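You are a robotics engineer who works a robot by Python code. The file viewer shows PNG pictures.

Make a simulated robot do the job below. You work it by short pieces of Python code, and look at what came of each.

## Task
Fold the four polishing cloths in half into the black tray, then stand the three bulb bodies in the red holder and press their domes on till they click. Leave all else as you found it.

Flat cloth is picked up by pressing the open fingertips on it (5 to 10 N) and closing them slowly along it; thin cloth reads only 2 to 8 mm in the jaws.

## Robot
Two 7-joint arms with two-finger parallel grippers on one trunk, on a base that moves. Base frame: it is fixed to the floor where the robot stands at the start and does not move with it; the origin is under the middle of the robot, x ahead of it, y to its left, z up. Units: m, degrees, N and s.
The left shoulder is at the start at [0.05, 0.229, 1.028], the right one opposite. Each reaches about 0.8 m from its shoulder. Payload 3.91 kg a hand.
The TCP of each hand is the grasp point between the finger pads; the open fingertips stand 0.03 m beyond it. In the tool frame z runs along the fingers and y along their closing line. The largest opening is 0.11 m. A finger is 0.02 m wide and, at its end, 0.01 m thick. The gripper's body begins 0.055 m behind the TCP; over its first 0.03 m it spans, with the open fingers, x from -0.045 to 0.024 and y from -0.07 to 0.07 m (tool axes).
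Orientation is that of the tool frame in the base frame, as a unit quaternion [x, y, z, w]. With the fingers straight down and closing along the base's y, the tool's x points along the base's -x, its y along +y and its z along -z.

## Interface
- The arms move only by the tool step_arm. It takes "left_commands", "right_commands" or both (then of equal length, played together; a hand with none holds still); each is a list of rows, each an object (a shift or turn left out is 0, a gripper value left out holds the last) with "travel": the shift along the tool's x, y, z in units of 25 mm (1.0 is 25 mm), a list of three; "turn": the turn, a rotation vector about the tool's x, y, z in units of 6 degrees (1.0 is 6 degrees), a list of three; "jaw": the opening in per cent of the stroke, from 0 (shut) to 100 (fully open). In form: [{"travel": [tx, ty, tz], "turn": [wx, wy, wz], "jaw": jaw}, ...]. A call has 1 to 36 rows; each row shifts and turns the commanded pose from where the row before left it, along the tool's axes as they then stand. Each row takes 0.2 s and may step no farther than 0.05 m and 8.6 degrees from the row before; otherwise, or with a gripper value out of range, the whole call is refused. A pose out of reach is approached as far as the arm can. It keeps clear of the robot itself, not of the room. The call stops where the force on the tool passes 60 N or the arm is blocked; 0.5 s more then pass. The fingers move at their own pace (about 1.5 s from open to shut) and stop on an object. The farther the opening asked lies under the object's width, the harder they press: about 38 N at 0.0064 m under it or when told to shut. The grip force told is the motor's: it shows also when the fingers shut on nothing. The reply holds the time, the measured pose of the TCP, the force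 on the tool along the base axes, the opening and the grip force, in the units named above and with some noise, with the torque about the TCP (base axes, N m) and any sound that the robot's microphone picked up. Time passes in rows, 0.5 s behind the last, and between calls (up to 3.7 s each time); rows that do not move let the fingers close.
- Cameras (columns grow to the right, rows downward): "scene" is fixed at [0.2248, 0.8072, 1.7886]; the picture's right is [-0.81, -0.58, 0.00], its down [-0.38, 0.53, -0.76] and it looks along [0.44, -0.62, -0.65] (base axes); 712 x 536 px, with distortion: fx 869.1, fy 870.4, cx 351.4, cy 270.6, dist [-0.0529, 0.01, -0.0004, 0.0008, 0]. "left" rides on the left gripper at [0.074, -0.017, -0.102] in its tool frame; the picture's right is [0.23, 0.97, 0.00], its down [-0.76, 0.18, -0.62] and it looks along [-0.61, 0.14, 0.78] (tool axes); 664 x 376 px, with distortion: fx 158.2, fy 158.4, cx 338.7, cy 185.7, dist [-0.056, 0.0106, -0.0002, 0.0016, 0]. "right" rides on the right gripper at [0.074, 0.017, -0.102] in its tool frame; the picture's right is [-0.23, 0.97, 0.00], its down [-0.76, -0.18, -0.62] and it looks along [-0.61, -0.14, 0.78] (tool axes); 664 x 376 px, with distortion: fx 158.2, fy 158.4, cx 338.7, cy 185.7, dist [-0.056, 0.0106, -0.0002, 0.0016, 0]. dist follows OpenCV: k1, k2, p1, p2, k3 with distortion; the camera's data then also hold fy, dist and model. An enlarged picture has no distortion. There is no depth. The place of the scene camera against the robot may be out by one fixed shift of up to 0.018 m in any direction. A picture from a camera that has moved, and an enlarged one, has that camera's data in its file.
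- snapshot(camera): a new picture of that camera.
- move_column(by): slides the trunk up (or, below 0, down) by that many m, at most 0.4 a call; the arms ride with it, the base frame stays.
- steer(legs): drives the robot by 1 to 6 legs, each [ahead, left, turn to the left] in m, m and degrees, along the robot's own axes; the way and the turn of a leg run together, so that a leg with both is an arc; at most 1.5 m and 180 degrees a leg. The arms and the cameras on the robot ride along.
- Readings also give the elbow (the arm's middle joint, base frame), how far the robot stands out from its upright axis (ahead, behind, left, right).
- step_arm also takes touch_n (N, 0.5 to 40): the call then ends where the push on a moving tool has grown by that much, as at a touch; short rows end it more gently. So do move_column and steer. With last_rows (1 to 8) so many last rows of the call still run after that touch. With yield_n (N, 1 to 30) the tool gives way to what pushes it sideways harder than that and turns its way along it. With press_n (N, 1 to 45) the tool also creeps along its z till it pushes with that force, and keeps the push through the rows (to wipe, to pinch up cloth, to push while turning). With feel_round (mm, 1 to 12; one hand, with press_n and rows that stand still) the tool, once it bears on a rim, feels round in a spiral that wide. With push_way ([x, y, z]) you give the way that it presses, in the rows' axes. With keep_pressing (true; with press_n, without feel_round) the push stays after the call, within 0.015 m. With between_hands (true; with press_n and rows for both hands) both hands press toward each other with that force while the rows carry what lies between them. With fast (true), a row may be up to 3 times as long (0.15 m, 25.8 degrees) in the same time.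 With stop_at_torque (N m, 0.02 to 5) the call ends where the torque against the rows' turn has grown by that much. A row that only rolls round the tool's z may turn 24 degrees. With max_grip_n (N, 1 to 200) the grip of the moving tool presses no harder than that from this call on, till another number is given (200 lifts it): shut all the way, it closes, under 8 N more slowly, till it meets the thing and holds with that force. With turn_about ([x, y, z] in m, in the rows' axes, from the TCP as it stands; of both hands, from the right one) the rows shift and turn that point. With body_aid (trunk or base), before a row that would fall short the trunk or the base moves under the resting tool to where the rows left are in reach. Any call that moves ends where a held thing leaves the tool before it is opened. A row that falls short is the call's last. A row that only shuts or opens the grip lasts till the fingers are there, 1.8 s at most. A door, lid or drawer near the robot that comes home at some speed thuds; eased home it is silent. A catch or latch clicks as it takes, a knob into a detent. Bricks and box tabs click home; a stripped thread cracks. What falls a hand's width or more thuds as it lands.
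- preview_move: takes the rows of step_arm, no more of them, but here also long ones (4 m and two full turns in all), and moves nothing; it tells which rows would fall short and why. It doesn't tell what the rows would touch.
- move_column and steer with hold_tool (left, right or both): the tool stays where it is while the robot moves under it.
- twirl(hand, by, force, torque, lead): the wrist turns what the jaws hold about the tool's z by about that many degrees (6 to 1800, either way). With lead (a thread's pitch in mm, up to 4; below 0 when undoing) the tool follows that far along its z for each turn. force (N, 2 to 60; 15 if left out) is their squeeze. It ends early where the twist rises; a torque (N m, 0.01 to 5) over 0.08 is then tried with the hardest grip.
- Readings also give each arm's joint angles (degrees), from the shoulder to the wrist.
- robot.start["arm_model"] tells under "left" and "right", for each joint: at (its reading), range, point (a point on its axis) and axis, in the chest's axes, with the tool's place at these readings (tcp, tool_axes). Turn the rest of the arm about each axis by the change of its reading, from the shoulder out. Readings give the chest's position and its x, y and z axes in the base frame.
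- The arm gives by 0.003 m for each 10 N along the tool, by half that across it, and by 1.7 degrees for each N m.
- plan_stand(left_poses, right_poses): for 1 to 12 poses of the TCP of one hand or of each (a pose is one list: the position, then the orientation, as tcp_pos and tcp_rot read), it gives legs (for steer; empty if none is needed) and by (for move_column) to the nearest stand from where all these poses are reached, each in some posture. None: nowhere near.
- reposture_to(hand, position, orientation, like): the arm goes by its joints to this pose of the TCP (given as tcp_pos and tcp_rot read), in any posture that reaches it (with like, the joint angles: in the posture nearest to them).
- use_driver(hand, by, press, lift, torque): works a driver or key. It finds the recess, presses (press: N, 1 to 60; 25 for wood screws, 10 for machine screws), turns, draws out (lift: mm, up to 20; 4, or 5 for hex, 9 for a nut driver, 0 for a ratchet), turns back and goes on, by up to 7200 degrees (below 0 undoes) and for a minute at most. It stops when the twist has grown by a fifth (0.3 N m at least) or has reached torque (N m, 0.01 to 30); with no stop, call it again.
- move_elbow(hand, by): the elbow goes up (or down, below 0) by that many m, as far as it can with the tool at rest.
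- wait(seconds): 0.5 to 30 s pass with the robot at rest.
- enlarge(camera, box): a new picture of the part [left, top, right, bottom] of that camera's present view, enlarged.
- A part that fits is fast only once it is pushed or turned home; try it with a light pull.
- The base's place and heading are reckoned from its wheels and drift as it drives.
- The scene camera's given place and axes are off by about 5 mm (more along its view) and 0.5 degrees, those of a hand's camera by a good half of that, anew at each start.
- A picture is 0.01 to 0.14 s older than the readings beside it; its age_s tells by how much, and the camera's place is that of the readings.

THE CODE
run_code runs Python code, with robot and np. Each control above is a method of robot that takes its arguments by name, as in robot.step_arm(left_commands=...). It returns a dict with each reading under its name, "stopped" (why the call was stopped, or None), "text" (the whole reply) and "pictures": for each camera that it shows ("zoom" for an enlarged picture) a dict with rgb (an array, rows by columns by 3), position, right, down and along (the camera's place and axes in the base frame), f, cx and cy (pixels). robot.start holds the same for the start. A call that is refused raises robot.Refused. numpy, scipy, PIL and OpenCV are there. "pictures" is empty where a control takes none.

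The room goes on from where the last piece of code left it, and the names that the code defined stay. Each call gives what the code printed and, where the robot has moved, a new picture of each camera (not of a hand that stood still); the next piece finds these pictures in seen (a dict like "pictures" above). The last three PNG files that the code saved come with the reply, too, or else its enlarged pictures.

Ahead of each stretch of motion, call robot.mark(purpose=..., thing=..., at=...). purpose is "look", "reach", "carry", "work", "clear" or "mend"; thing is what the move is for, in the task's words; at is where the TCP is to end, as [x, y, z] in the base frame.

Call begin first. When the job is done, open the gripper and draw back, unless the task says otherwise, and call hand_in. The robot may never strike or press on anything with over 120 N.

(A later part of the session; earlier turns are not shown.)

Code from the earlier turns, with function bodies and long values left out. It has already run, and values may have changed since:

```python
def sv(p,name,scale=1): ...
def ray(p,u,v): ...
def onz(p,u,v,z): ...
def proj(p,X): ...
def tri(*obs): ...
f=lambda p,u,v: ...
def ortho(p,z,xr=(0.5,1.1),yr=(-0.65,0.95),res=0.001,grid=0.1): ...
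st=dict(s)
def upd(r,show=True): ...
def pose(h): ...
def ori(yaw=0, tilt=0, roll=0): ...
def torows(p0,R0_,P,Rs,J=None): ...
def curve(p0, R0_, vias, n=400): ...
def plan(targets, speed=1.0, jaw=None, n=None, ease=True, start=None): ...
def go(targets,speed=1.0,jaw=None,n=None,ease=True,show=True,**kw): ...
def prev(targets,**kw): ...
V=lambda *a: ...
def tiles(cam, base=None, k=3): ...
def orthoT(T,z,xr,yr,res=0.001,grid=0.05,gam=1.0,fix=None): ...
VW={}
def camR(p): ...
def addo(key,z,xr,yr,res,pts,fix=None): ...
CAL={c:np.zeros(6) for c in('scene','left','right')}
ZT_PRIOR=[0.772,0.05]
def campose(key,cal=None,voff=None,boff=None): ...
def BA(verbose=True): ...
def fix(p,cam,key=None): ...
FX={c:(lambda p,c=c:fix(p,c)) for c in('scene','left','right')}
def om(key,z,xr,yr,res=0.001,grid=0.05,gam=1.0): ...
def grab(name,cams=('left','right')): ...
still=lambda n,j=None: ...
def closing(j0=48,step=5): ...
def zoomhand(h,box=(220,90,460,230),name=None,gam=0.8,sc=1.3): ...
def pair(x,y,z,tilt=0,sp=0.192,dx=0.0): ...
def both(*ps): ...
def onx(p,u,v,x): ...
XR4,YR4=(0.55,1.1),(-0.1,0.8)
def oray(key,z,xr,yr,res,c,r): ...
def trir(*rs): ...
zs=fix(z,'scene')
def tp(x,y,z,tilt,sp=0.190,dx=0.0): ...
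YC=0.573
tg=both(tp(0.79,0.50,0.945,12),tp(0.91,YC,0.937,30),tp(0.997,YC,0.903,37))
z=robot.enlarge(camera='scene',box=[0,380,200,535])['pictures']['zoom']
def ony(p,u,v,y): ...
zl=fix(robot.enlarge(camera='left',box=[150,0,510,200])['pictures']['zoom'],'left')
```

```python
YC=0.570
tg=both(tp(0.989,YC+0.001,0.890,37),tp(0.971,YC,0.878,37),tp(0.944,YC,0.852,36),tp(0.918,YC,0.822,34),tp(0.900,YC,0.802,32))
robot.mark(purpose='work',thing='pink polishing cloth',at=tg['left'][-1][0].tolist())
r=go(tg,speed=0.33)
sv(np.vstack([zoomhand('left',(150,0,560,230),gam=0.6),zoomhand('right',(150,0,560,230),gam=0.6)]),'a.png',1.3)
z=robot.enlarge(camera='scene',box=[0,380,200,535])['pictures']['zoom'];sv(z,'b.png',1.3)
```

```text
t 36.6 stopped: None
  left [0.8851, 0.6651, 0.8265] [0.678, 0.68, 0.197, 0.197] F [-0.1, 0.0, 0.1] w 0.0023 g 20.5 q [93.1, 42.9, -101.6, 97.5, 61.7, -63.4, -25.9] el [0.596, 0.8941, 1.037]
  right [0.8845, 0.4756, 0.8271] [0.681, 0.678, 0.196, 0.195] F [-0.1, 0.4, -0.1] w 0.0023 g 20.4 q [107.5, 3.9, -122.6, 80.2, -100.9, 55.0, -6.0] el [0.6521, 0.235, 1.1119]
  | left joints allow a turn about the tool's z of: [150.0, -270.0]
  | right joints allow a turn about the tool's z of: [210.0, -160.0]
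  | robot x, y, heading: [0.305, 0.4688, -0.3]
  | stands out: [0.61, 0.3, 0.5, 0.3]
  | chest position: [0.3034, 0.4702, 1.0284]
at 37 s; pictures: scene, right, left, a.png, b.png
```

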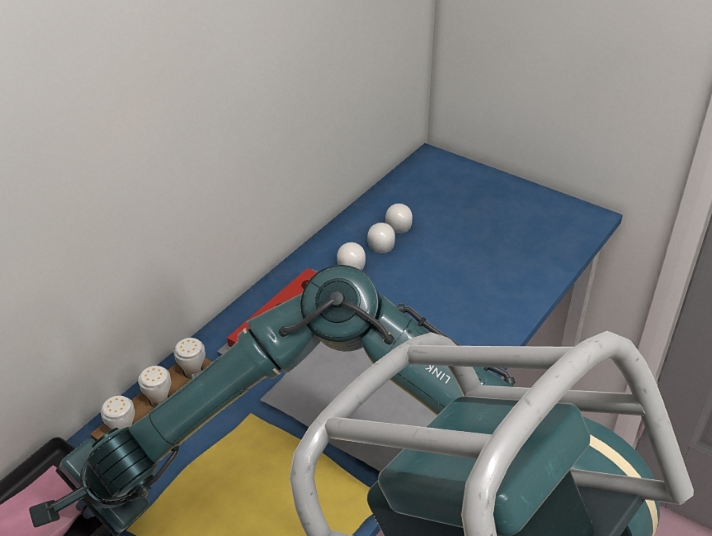

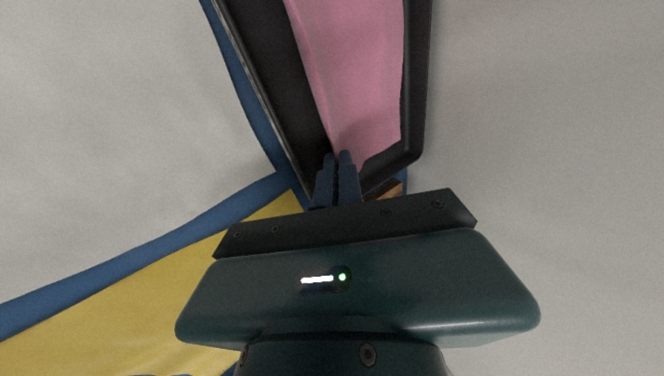

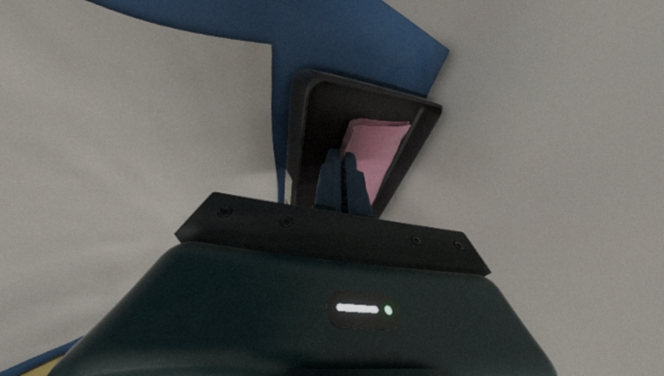

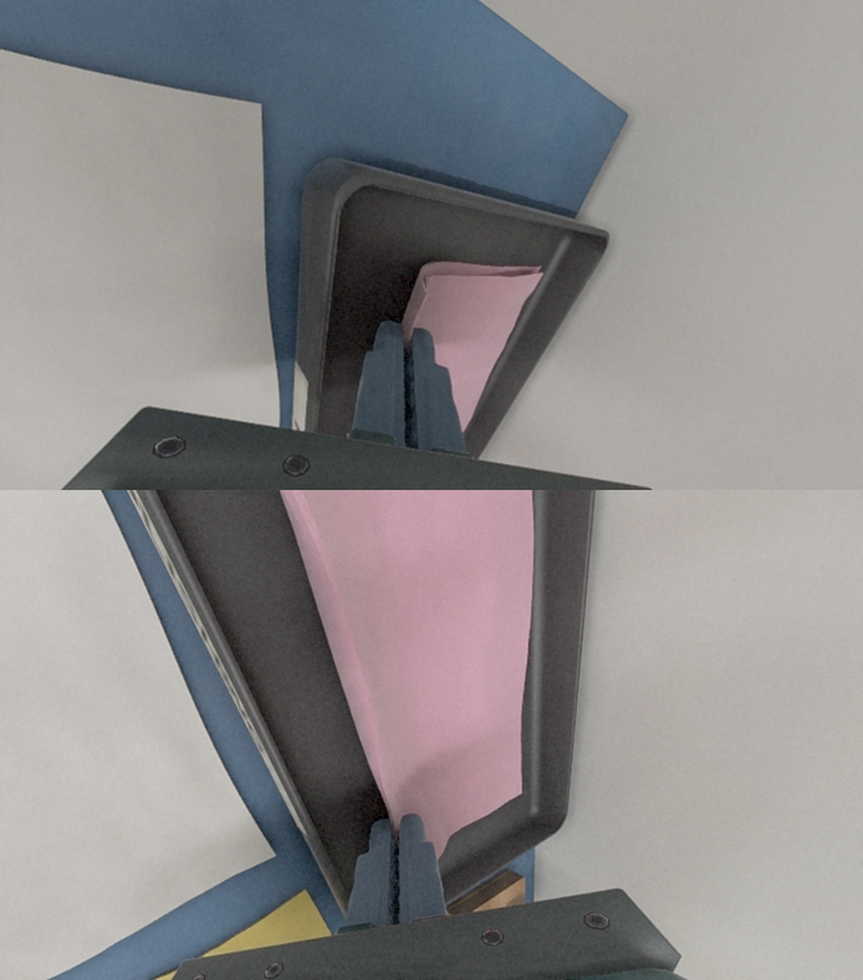

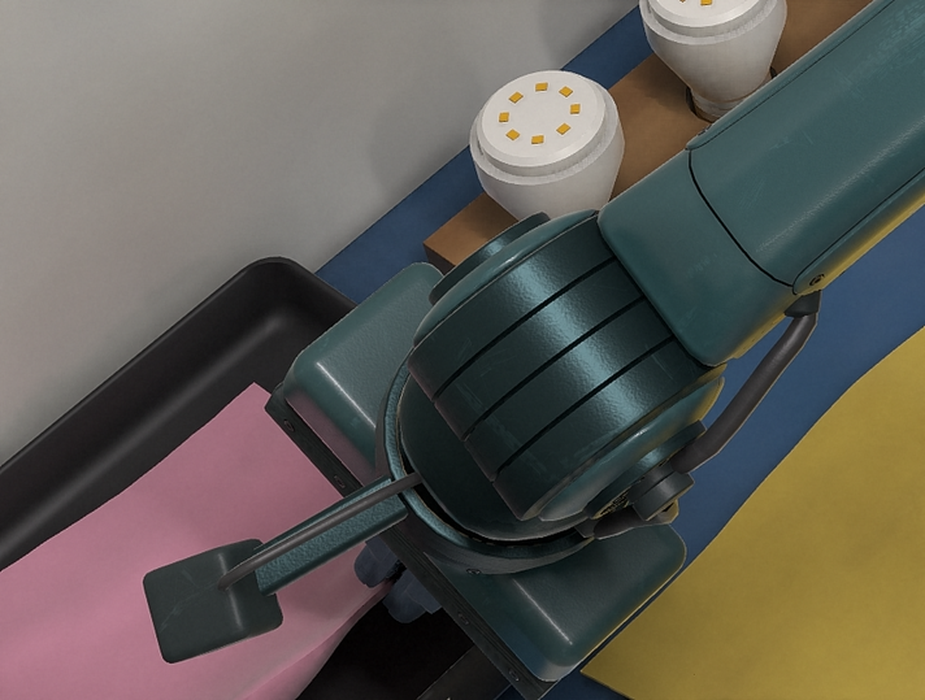

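```python
def release(back=0.06,j=16):
    rows=[dict(travel=[0,0,0],turn=[0,0,0],jaw=j)]
    for d in np.array([0.1,0.2,0.3,0.25,0.15])*back: rows.append(dict(travel=[0,0,-d/0.025],turn=[0,0,0]))
    return rows
robot.mark(purpose='clear',thing='pink polishing cloth',at=[0.848,0.665,0.886])
r=upd(robot.step_arm(left_commands=release(0.07),right_commands=release(0.07)))
sv(np.vstack([zoomhand('left',(150,0,560,230),gam=0.6),zoomhand('right',(150,0,560,230),gam=0.6)]),'a.png',1.3)
z=robot.enlarge(camera='scene',box=[0,380,200,535])['pictures']['zoom'];sv(z,'b.png',1.3)
```

```text
t 38.5 stopped: None
  left [0.8474, 0.6651, 0.8866] [0.678, 0.68, 0.197, 0.197] F [-0.3, 0.0, -0.1] w 0.0173 g 0.0 q [99.0, 47.6, -97.9, 107.5, 66.2, -71.8, -24.6] el [0.5771, 0.9132, 1.061]
  right [0.8477, 0.475, 0.8869] [0.682, 0.677, 0.197, 0.194] F [0.0, 0.1, -0.1] w 0.0175 g 0.0 q [115.7, 7.6, -118.5, 90.3, -97.5, 60.6, -3.5] el [0.635, 0.2161, 1.1539]
  | left joints allow a turn about the tool's z of: [150.0, -270.0]
  | right joints allow a turn about the tool's z of: [180.0, -160.0]
  | robot x, y, heading: [0.305, 0.4688, -0.3]
  | stands out: [0.58, 0.3, 0.51, 0.32]
  | chest position: [0.3034, 0.4702, 1.0283]
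at 38 s; pictures: scene, right, left, a.png, b.png
```

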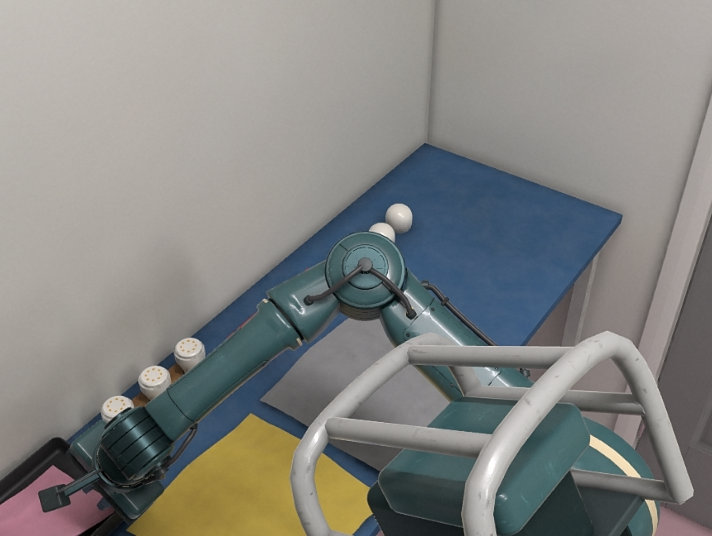

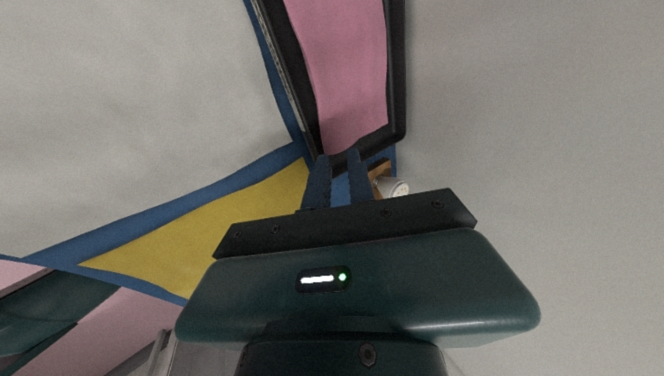

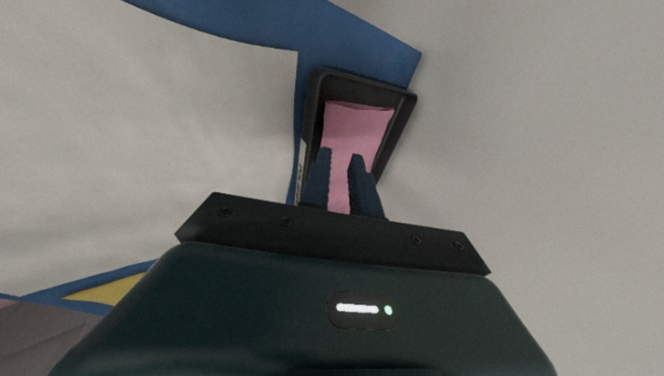

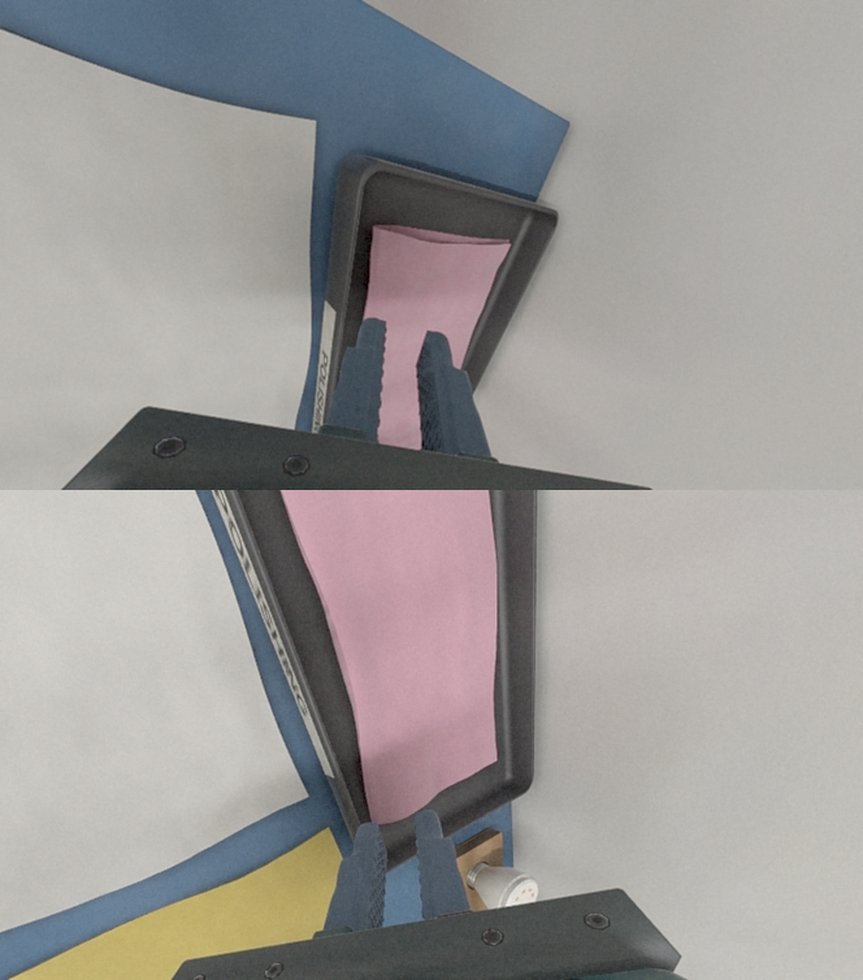

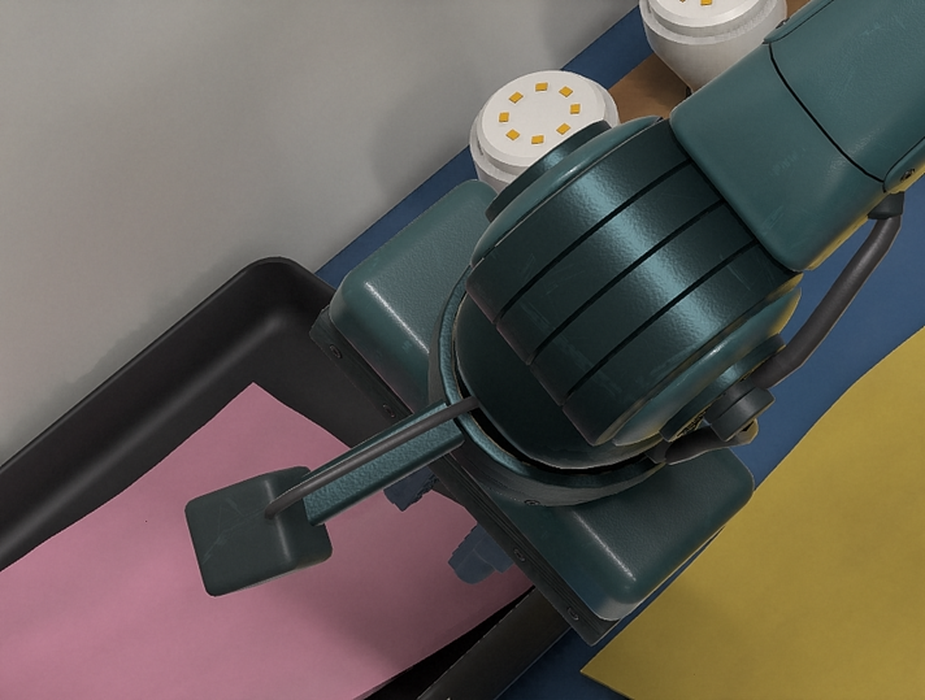

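```python
grab('s6')
XR6,YR6=(0.56,1.06),(0.36,0.82)
a=om(('s6','left'),0.782,XR6,YR6,res=0.0006,gam=0.7);b=om(('s6','right'),0.782,XR6,YR6,res=0.0006,gam=0.7)
sv(np.hstack([a,b]),'a.png');print(a.shape)
```

```text
(834, 767, 3)
at 38 s; pictures: a.png
```

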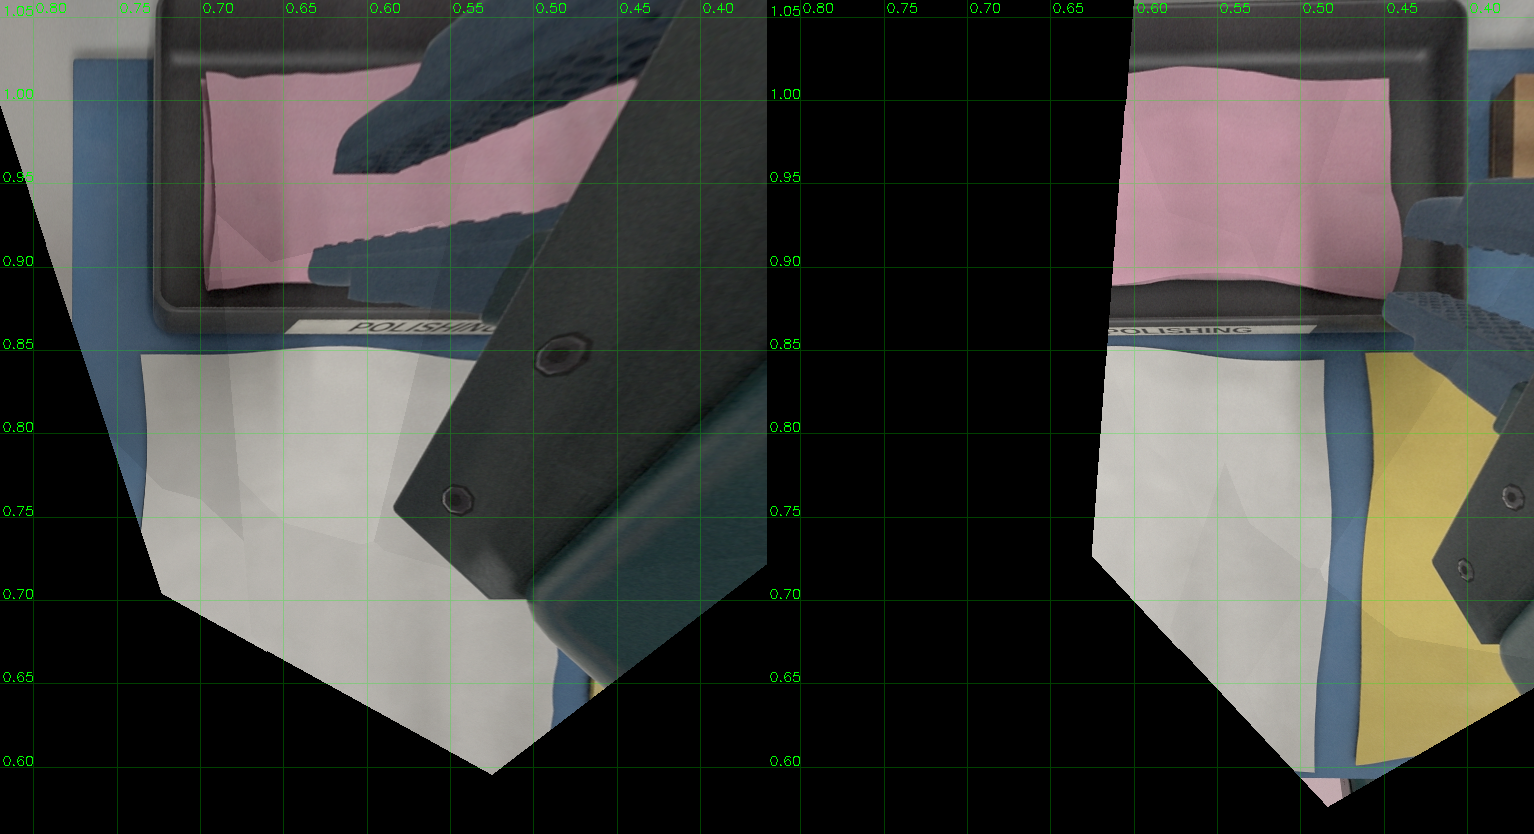

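```python
def approach(x,y,dx,name,via=None):
    ps=(via or [])+[pair(x+0.004,y,0.865,2,0.190,dx),pair(x,y,0.816,0,0.190,dx)]
    tg=both(*ps);robot.mark(purpose='reach',thing=name,at=tg['left'][-1][0].tolist())
    return go(tg,speed=0.75,jaw={'left':48,'right':48})
r=approach(0.7205,0.612,0.002,'white polishing cloth')
grab('s7')
a=om(('s7','left'),0.78,XR6,YR6,res=0.0006,gam=0.7);b=om(('s7','right'),0.78,XR6,YR6,res=0.0006,gam=0.7)
sv(np.hstack([a,b]),'a.png')
```

```text
t 40.9 stopped: None
  left [0.7215, 0.7071, 0.8161] [0.708, 0.706, 0.001, 0.0] F [-0.1, -0.1, 0.1] w 0.0524 g 0.0 q [95.5, 56.5, -100.7, 113.6, 90.2, -83.2, -33.1] el [0.542, 0.9458, 1.0409]
  right [0.719, 0.5174, 0.8148] [0.706, 0.708, -0.003, 0.003] F [0.0, 0.1, 0.4] w 0.0524 g 0.1 q [105.6, 2.8, -112.0, 89.6, -73.3, 70.2, -9.6] el [0.6531, 0.243, 1.103]
  | left joints allow a turn about the tool's z of: [130.0, -200.0]
  | right joints allow a turn about the tool's z of: [210.0, -160.0]
  | robot x, y, heading: [0.305, 0.4688, -0.3]
  | stands out: [0.47, 0.3, 0.54, 0.3]
  | chest position: [0.3034, 0.47, 1.0273]
at 41 s; pictures: scene, right, left, a.png
```

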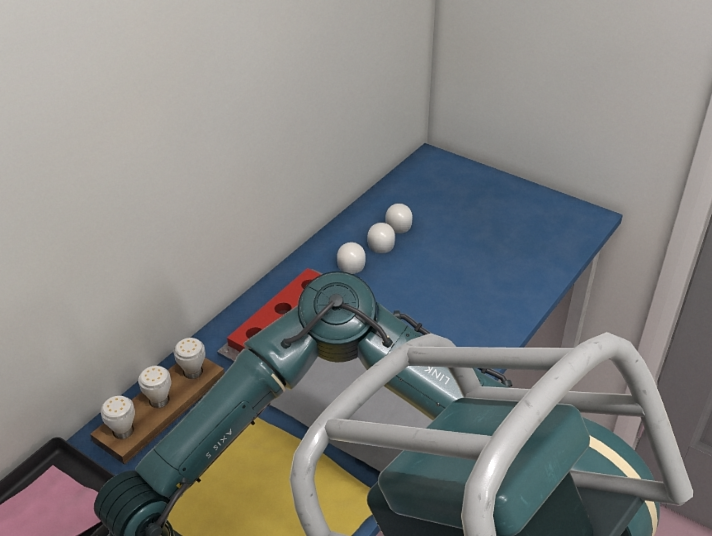

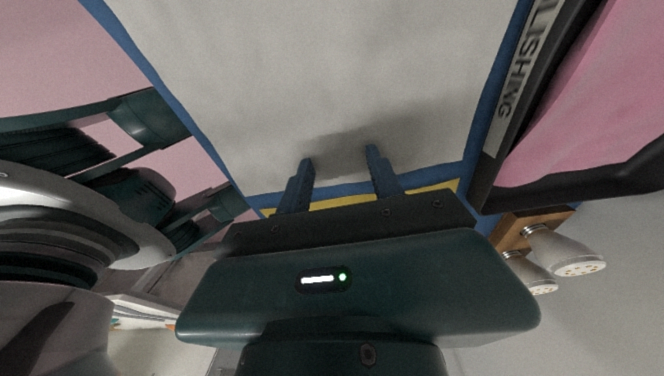

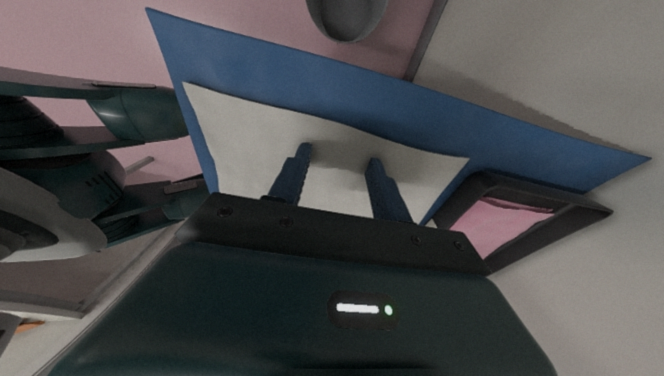

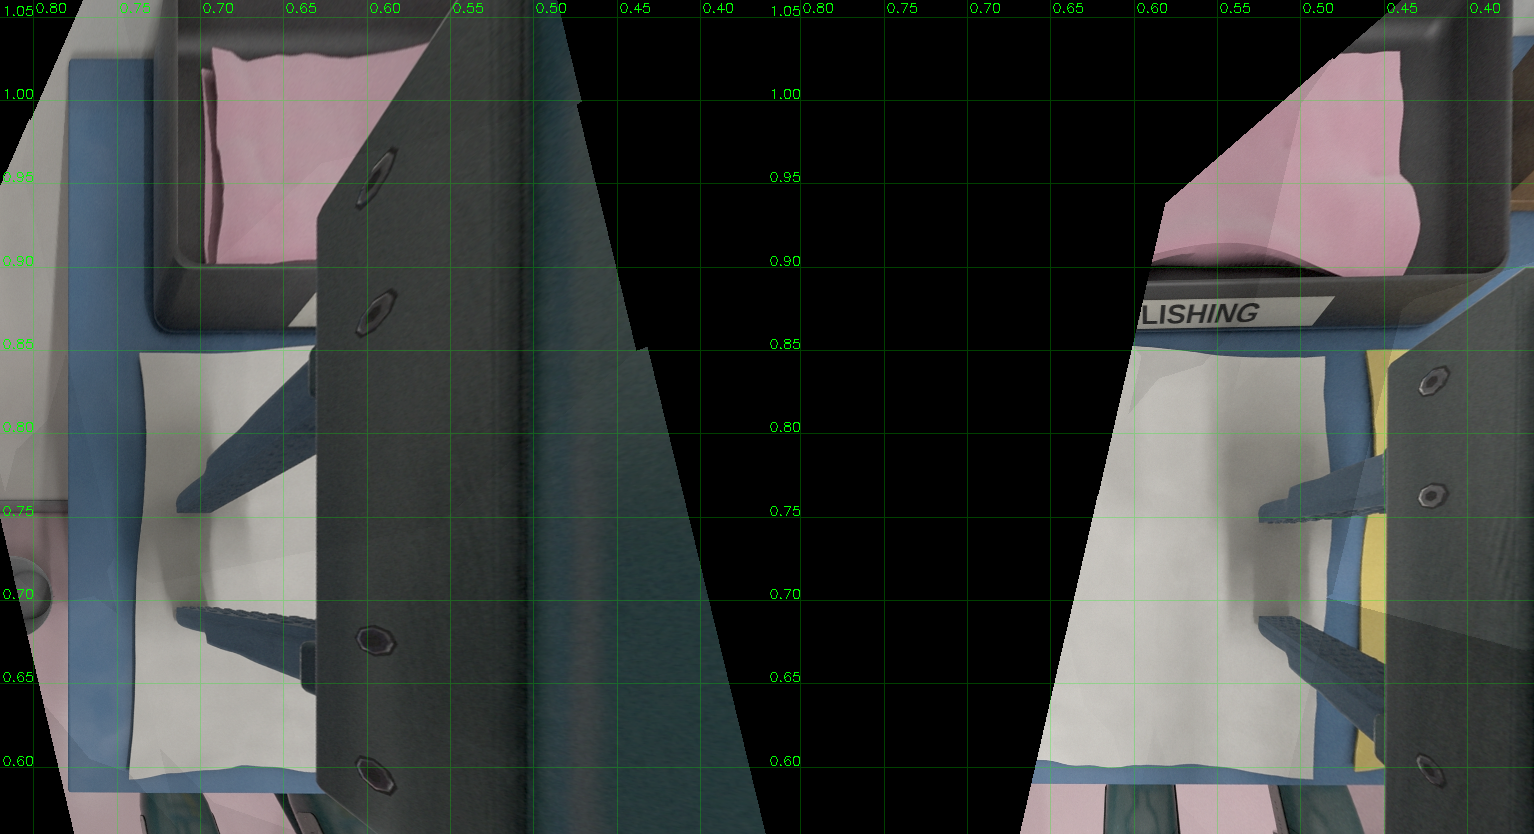

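```python
def pinch(name):
    robot.mark(purpose='work',thing=name,at=[*st['left_tcp_pos'][:2],0.809])
    rows=still(7)+closing()
    r=upd(robot.step_arm(left_commands=rows,right_commands=rows,press_n=7))
    sv(np.vstack([zoomhand('left',(150,40,510,230)),zoomhand('right',(150,40,510,230))]),'a.png',1.2)
pinch('white polishing cloth')
```

```text
t 49.5 stopped: None
  left [0.7213, 0.7066, 0.8095] [0.707, 0.707, 0.001, 0.001] F [1.8, -1.4, 4.6] w 0.0023 g 19.1 q [94.3, 56.5, -100.5, 113.4, 89.3, -82.6, -33.0] el [0.543, 0.9461, 1.0381]
  right [0.7186, 0.5173, 0.808] [0.706, 0.708, -0.002, 0.002] F [-2.3, 0.9, 9.1] w 0.0022 g 37.8 q [104.7, 2.8, -112.3, 89.6, -74.1, 69.6, -9.4] el [0.6551, 0.243, 1.0991]
  | left joints allow a turn about the tool's z of: [130.0, -200.0]
  | right joints allow a turn about the tool's z of: [210.0, -160.0]
  | robot x, y, heading: [0.305, 0.4688, -0.3]
  | stands out: [0.47, 0.3, 0.54, 0.3]
  | chest position: [0.3027, 0.4699, 1.0271]
at 50 s; pictures: scene, right, left, a.png
```

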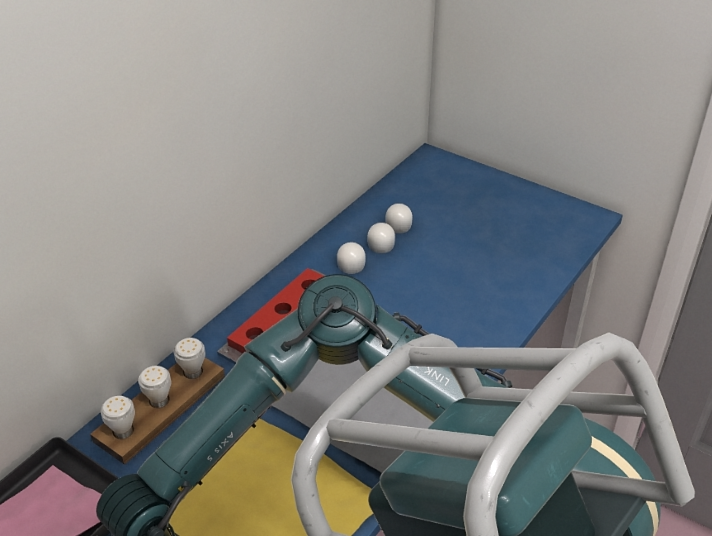

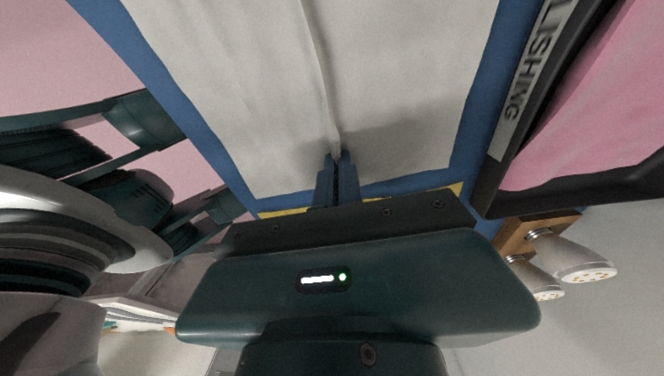

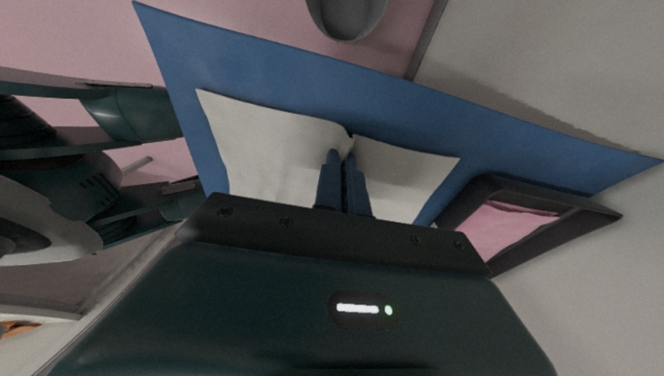

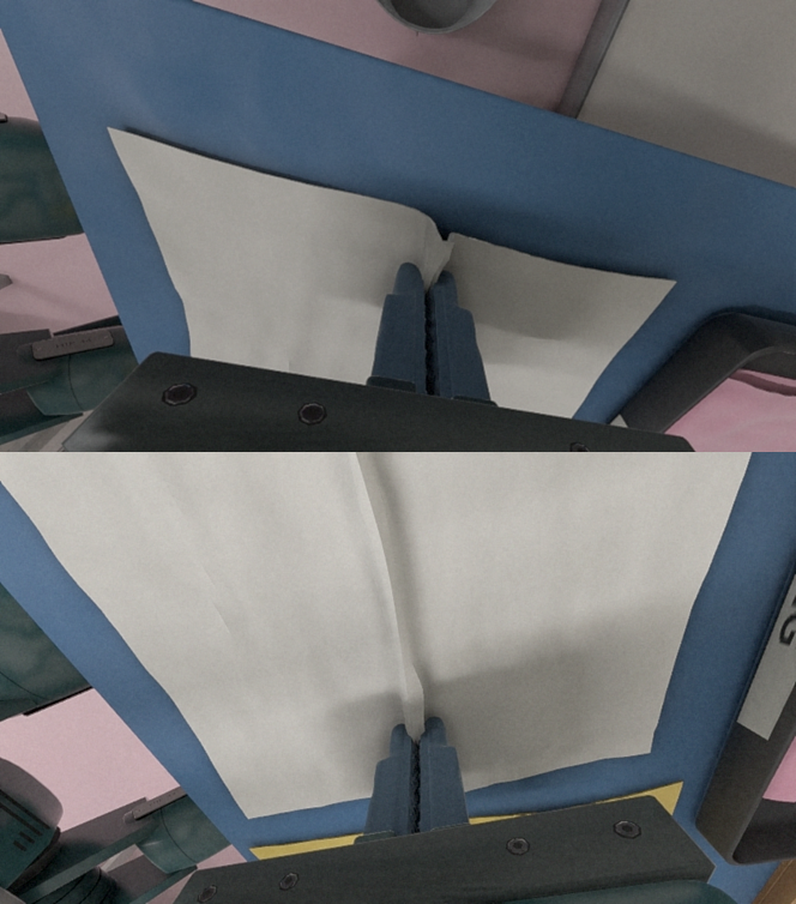

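```python
def cmdpose(h,dz=0.002):
    p,R=pose(h);return p-V(0,0,dz),R
def liftcarry(name,YC,zend,xend=0.992,extra=None):
    pl,pr=pose('left')[0],pose('right')[0];x=(pl[0]+pr[0])/2;y=(pl[1]+pr[1])/2;sp=pl[1]-pr[1];dx=pl[0]-pr[0]
    ps=[pair(x,y,0.865,0,sp,dx),pair(x+0.003,y+0.03*(YC-y),0.935,0,sp,dx)]+(extra or [])+[tp(0.80,y+0.8*(YC-y),0.948,13,sp-0.001),tp(0.91,YC,0.943,30,sp-0.001),tp(xend,YC,zend,37,sp-0.001)]
    tg=both(*ps);robot.mark(purpose='carry',thing=name,at=tg['left'][-1][0].tolist())
    c=plan(tg,speed=0.58,start={h:cmdpose(h) for h in tg});print(len(c['left_commands']),'rows')
    upd(robot.step_arm(**c))
    sv(np.vstack([zoomhand('left',(150,0,510,200),gam=0.6),zoomhand('right',(150,0,510,200),gam=0.6)]),'a.png',1.2)
liftcarry('white polishing cloth',0.572,0.910)
```

```text
20 rows
t 54.0 stopped: None
  left [0.9743, 0.6663, 0.9322] [0.672, 0.67, 0.223, 0.222] F [-0.3, -0.7, -0.1] w 0.0023 g 18.9 q [99.3, 32.9, -95.0, 74.3, 71.6, -65.4, -43.5] el [0.6231, 0.8491, 1.0699]
  right [0.9742, 0.4772, 0.9323] [0.671, 0.67, 0.225, 0.223] F [0.2, 0.9, -0.3] w 0.0022 g 38.5 q [107.4, -1.0, -113.1, 53.6, -93.3, 60.3, -30.7] el [0.65, 0.263, 1.113]
  | left joints allow a turn about the tool's z of: [130.0, -220.0]
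  | right joints allow a turn about the tool's z of: [200.0, -140.0]
  | robot x, y, heading: [0.305, 0.4688, -0.3]
  | stands out: [0.7, 0.3, 0.45, 0.3]
  | chest position: [0.3034, 0.47, 1.0277]
at 54 s; pictures: scene, right, left, a.png
```

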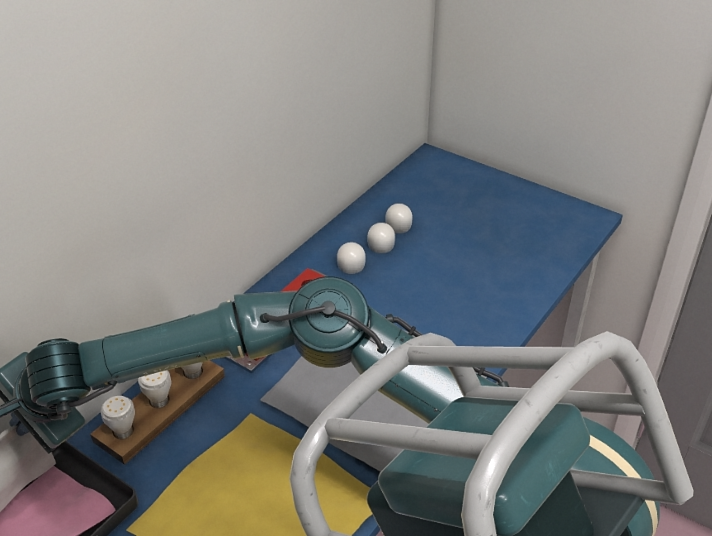

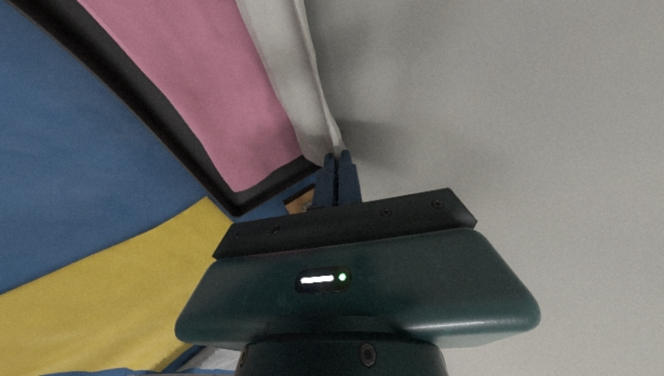

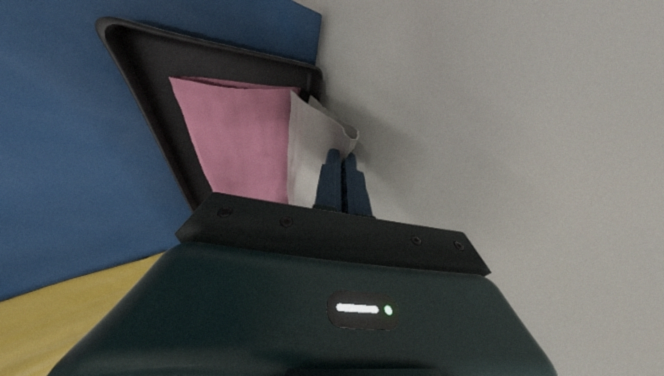

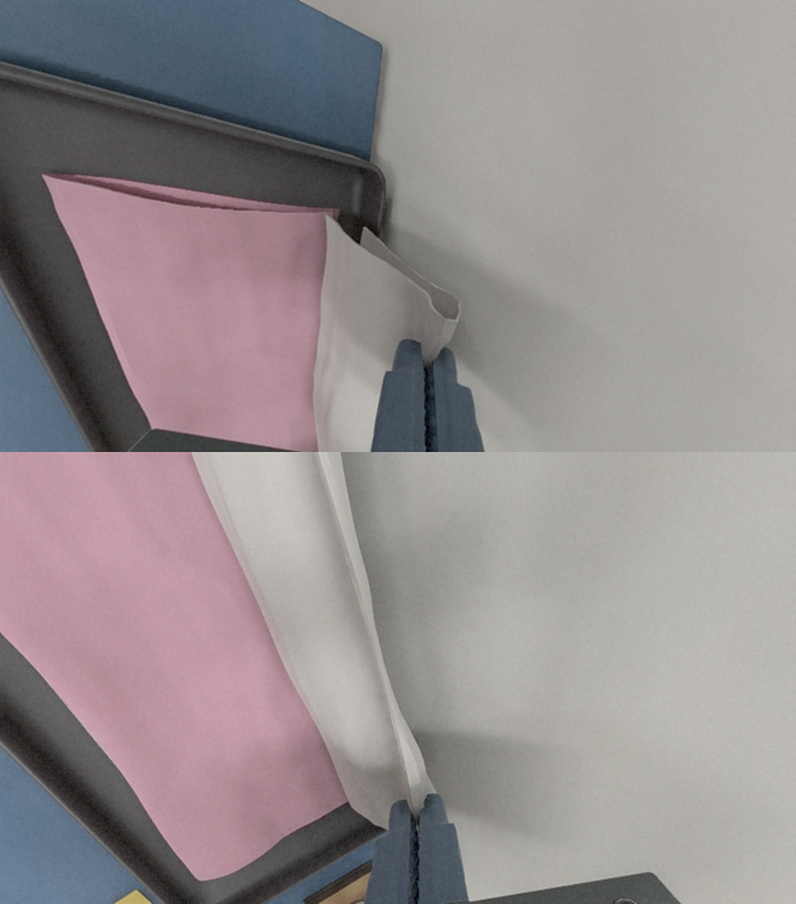

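```python
def lay(name,YC,dz,dx=0.0):
    sp=pose('left')[0][1]-pose('right')[0][1]
    tg=both(*[tp(x+dx,YC,z+dz,t,sp) for x,z,t in[(0.987,0.890,37),(0.970,0.877,37),(0.944,0.852,36),(0.918,0.822,34),(0.899,0.801,33)]])
    robot.mark(purpose='work',thing=name,at=tg['left'][-1][0].tolist())
    go(tg,speed=0.33)
    sv(np.vstack([zoomhand('left',(230,40,480,230),gam=0.6),zoomhand('right',(230,20,480,230),gam=0.6)]),'a.png',1.2)
lay('white polishing cloth',0.571,0.009)
```

```text
t 57.2 stopped: None
  left [0.8831, 0.6651, 0.8347] [0.677, 0.679, 0.201, 0.201] F [-0.3, -0.5, 0.0] w 0.0023 g 19.2 q [92.0, 43.6, -99.4, 98.6, 60.6, -64.6, -25.9] el [0.593, 0.8969, 1.0368]
  right [0.8835, 0.4762, 0.8349] [0.676, 0.679, 0.203, 0.202] F [0.0, 0.5, -0.1] w 0.0022 g 38.4 q [107.1, 4.8, -120.9, 81.4, -103.7, 56.5, -5.2] el [0.652, 0.231, 1.1129]
  | left joints allow a turn about the tool's z of: [150.0, -270.0]
  | right joints allow a turn about the tool's z of: [210.0, -160.0]
  | robot x, y, heading: [0.305, 0.4688, -0.3]
  | stands out: [0.6, 0.3, 0.5, 0.3]
  | chest position: [0.3033, 0.4699, 1.0316]
at 57 s; pictures: scene, right, left, a.png
```

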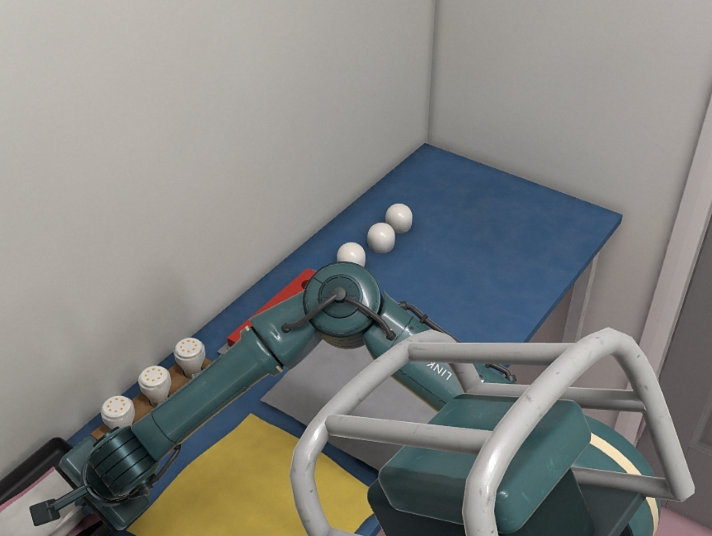

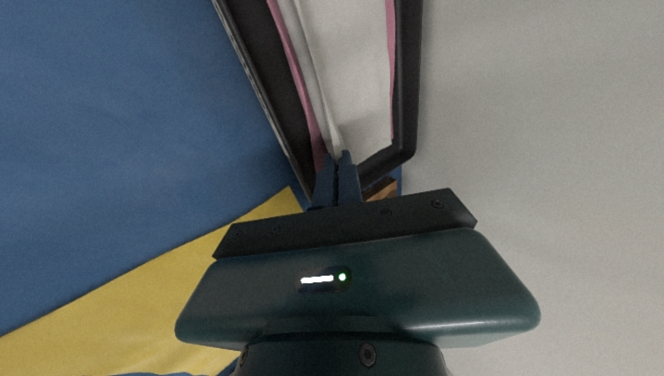

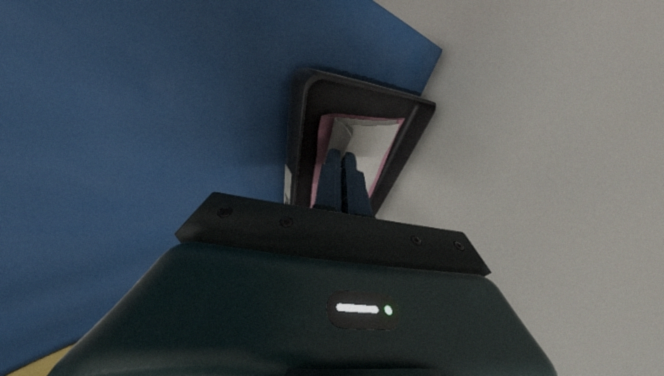

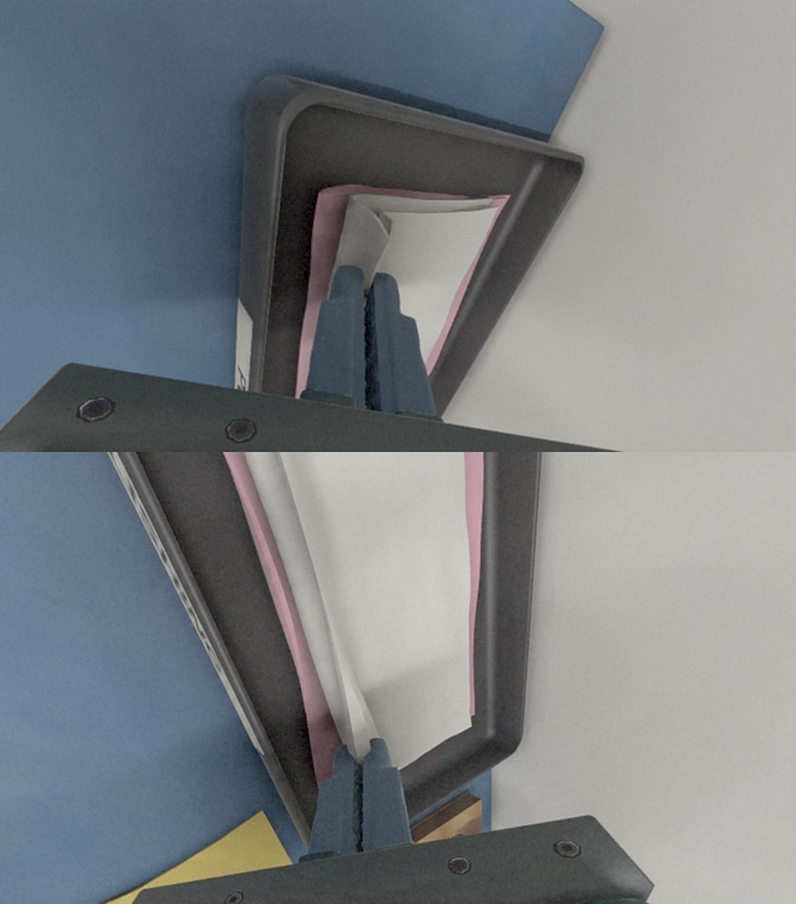

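```python
sv(np.vstack([zoomhand('left',(300,100,420,170),gam=0.6),zoomhand('right',(280,90,410,190),gam=0.6)]),'a.png',1.5)
z=robot.enlarge(camera='scene',box=[0,440,130,535])['pictures']['zoom'];sv(z,'b.png',1.3)
```

```text
at 57 s; pictures: a.png, b.png
```

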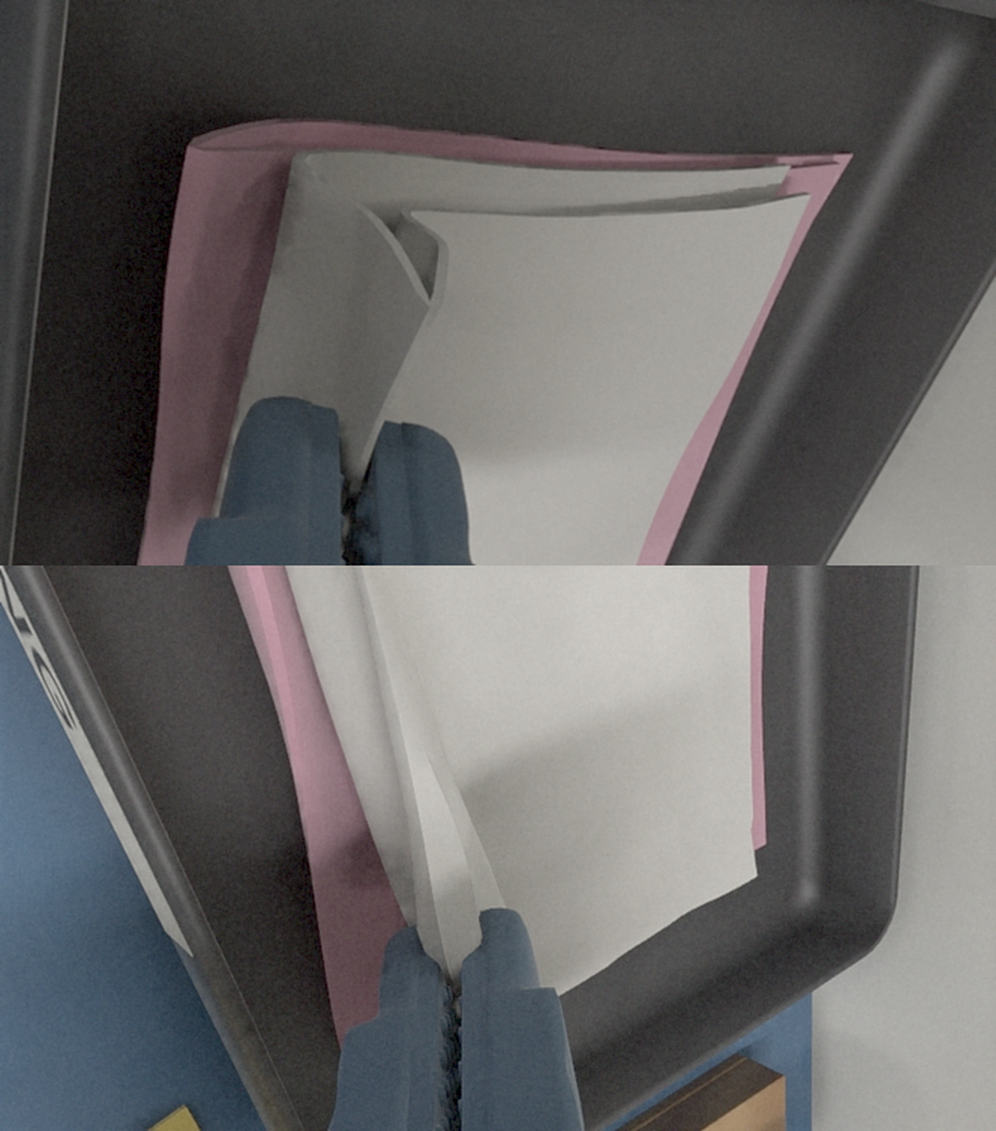

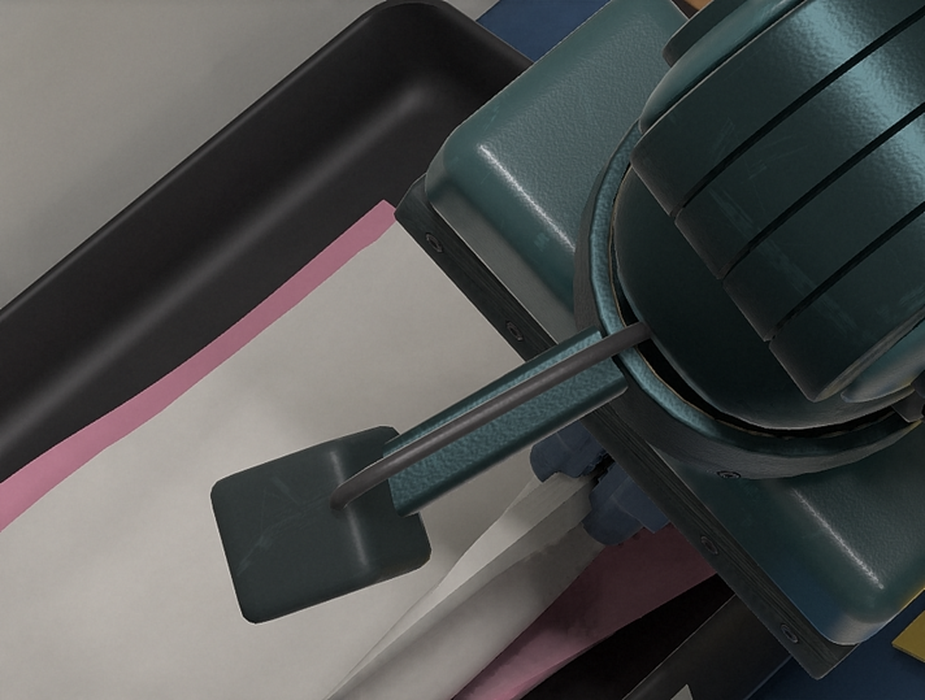

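```python
sp=pose('left')[0][1]-pose('right')[0][1]
tg=both(tp(0.886,0.571,0.813,41,sp+0.001))
robot.mark(purpose='work',thing='white polishing cloth',at=tg['left'][-1][0].tolist())
go(tg,n=4)
sv(np.vstack([zoomhand('left',(300,100,420,170),gam=0.6),zoomhand('right',(280,90,410,190),gam=0.6)]),'a.png',1.2)
z=robot.enlarge(camera='scene',box=[0,440,130,535])['pictures']['zoom'];sv(z,'b.png',1)
```

```text
t 58.6 stopped: None
  left [0.8659, 0.6655, 0.8356] [0.663, 0.662, 0.247, 0.247] F [-0.3, -1.9, -0.1] w 0.0023 g 19.3 q [90.5, 47.7, -100.2, 107.8, 47.8, -63.7, -16.8] el [0.579, 0.914, 1.0301]
  right [0.8656, 0.4767, 0.8357] [0.662, 0.663, 0.245, 0.248] F [-0.1, 2.1, -0.3] w 0.0022 g 38.1 q [109.4, 4.7, -123.7, 90.3, -115.9, 57.4, 9.6] el [0.649, 0.231, 1.124]
  | left joints allow a turn about the tool's z of: [180.0, -270.0]
  | right joints allow a turn about the tool's z of: [200.0, -190.0]
  | robot x, y, heading: [0.305, 0.4688, -0.3]
  | stands out: [0.59, 0.3, 0.51, 0.3]
  | chest position: [0.3034, 0.4698, 1.0316]
at 59 s; pictures: scene, right, left, a.png, b.png
```

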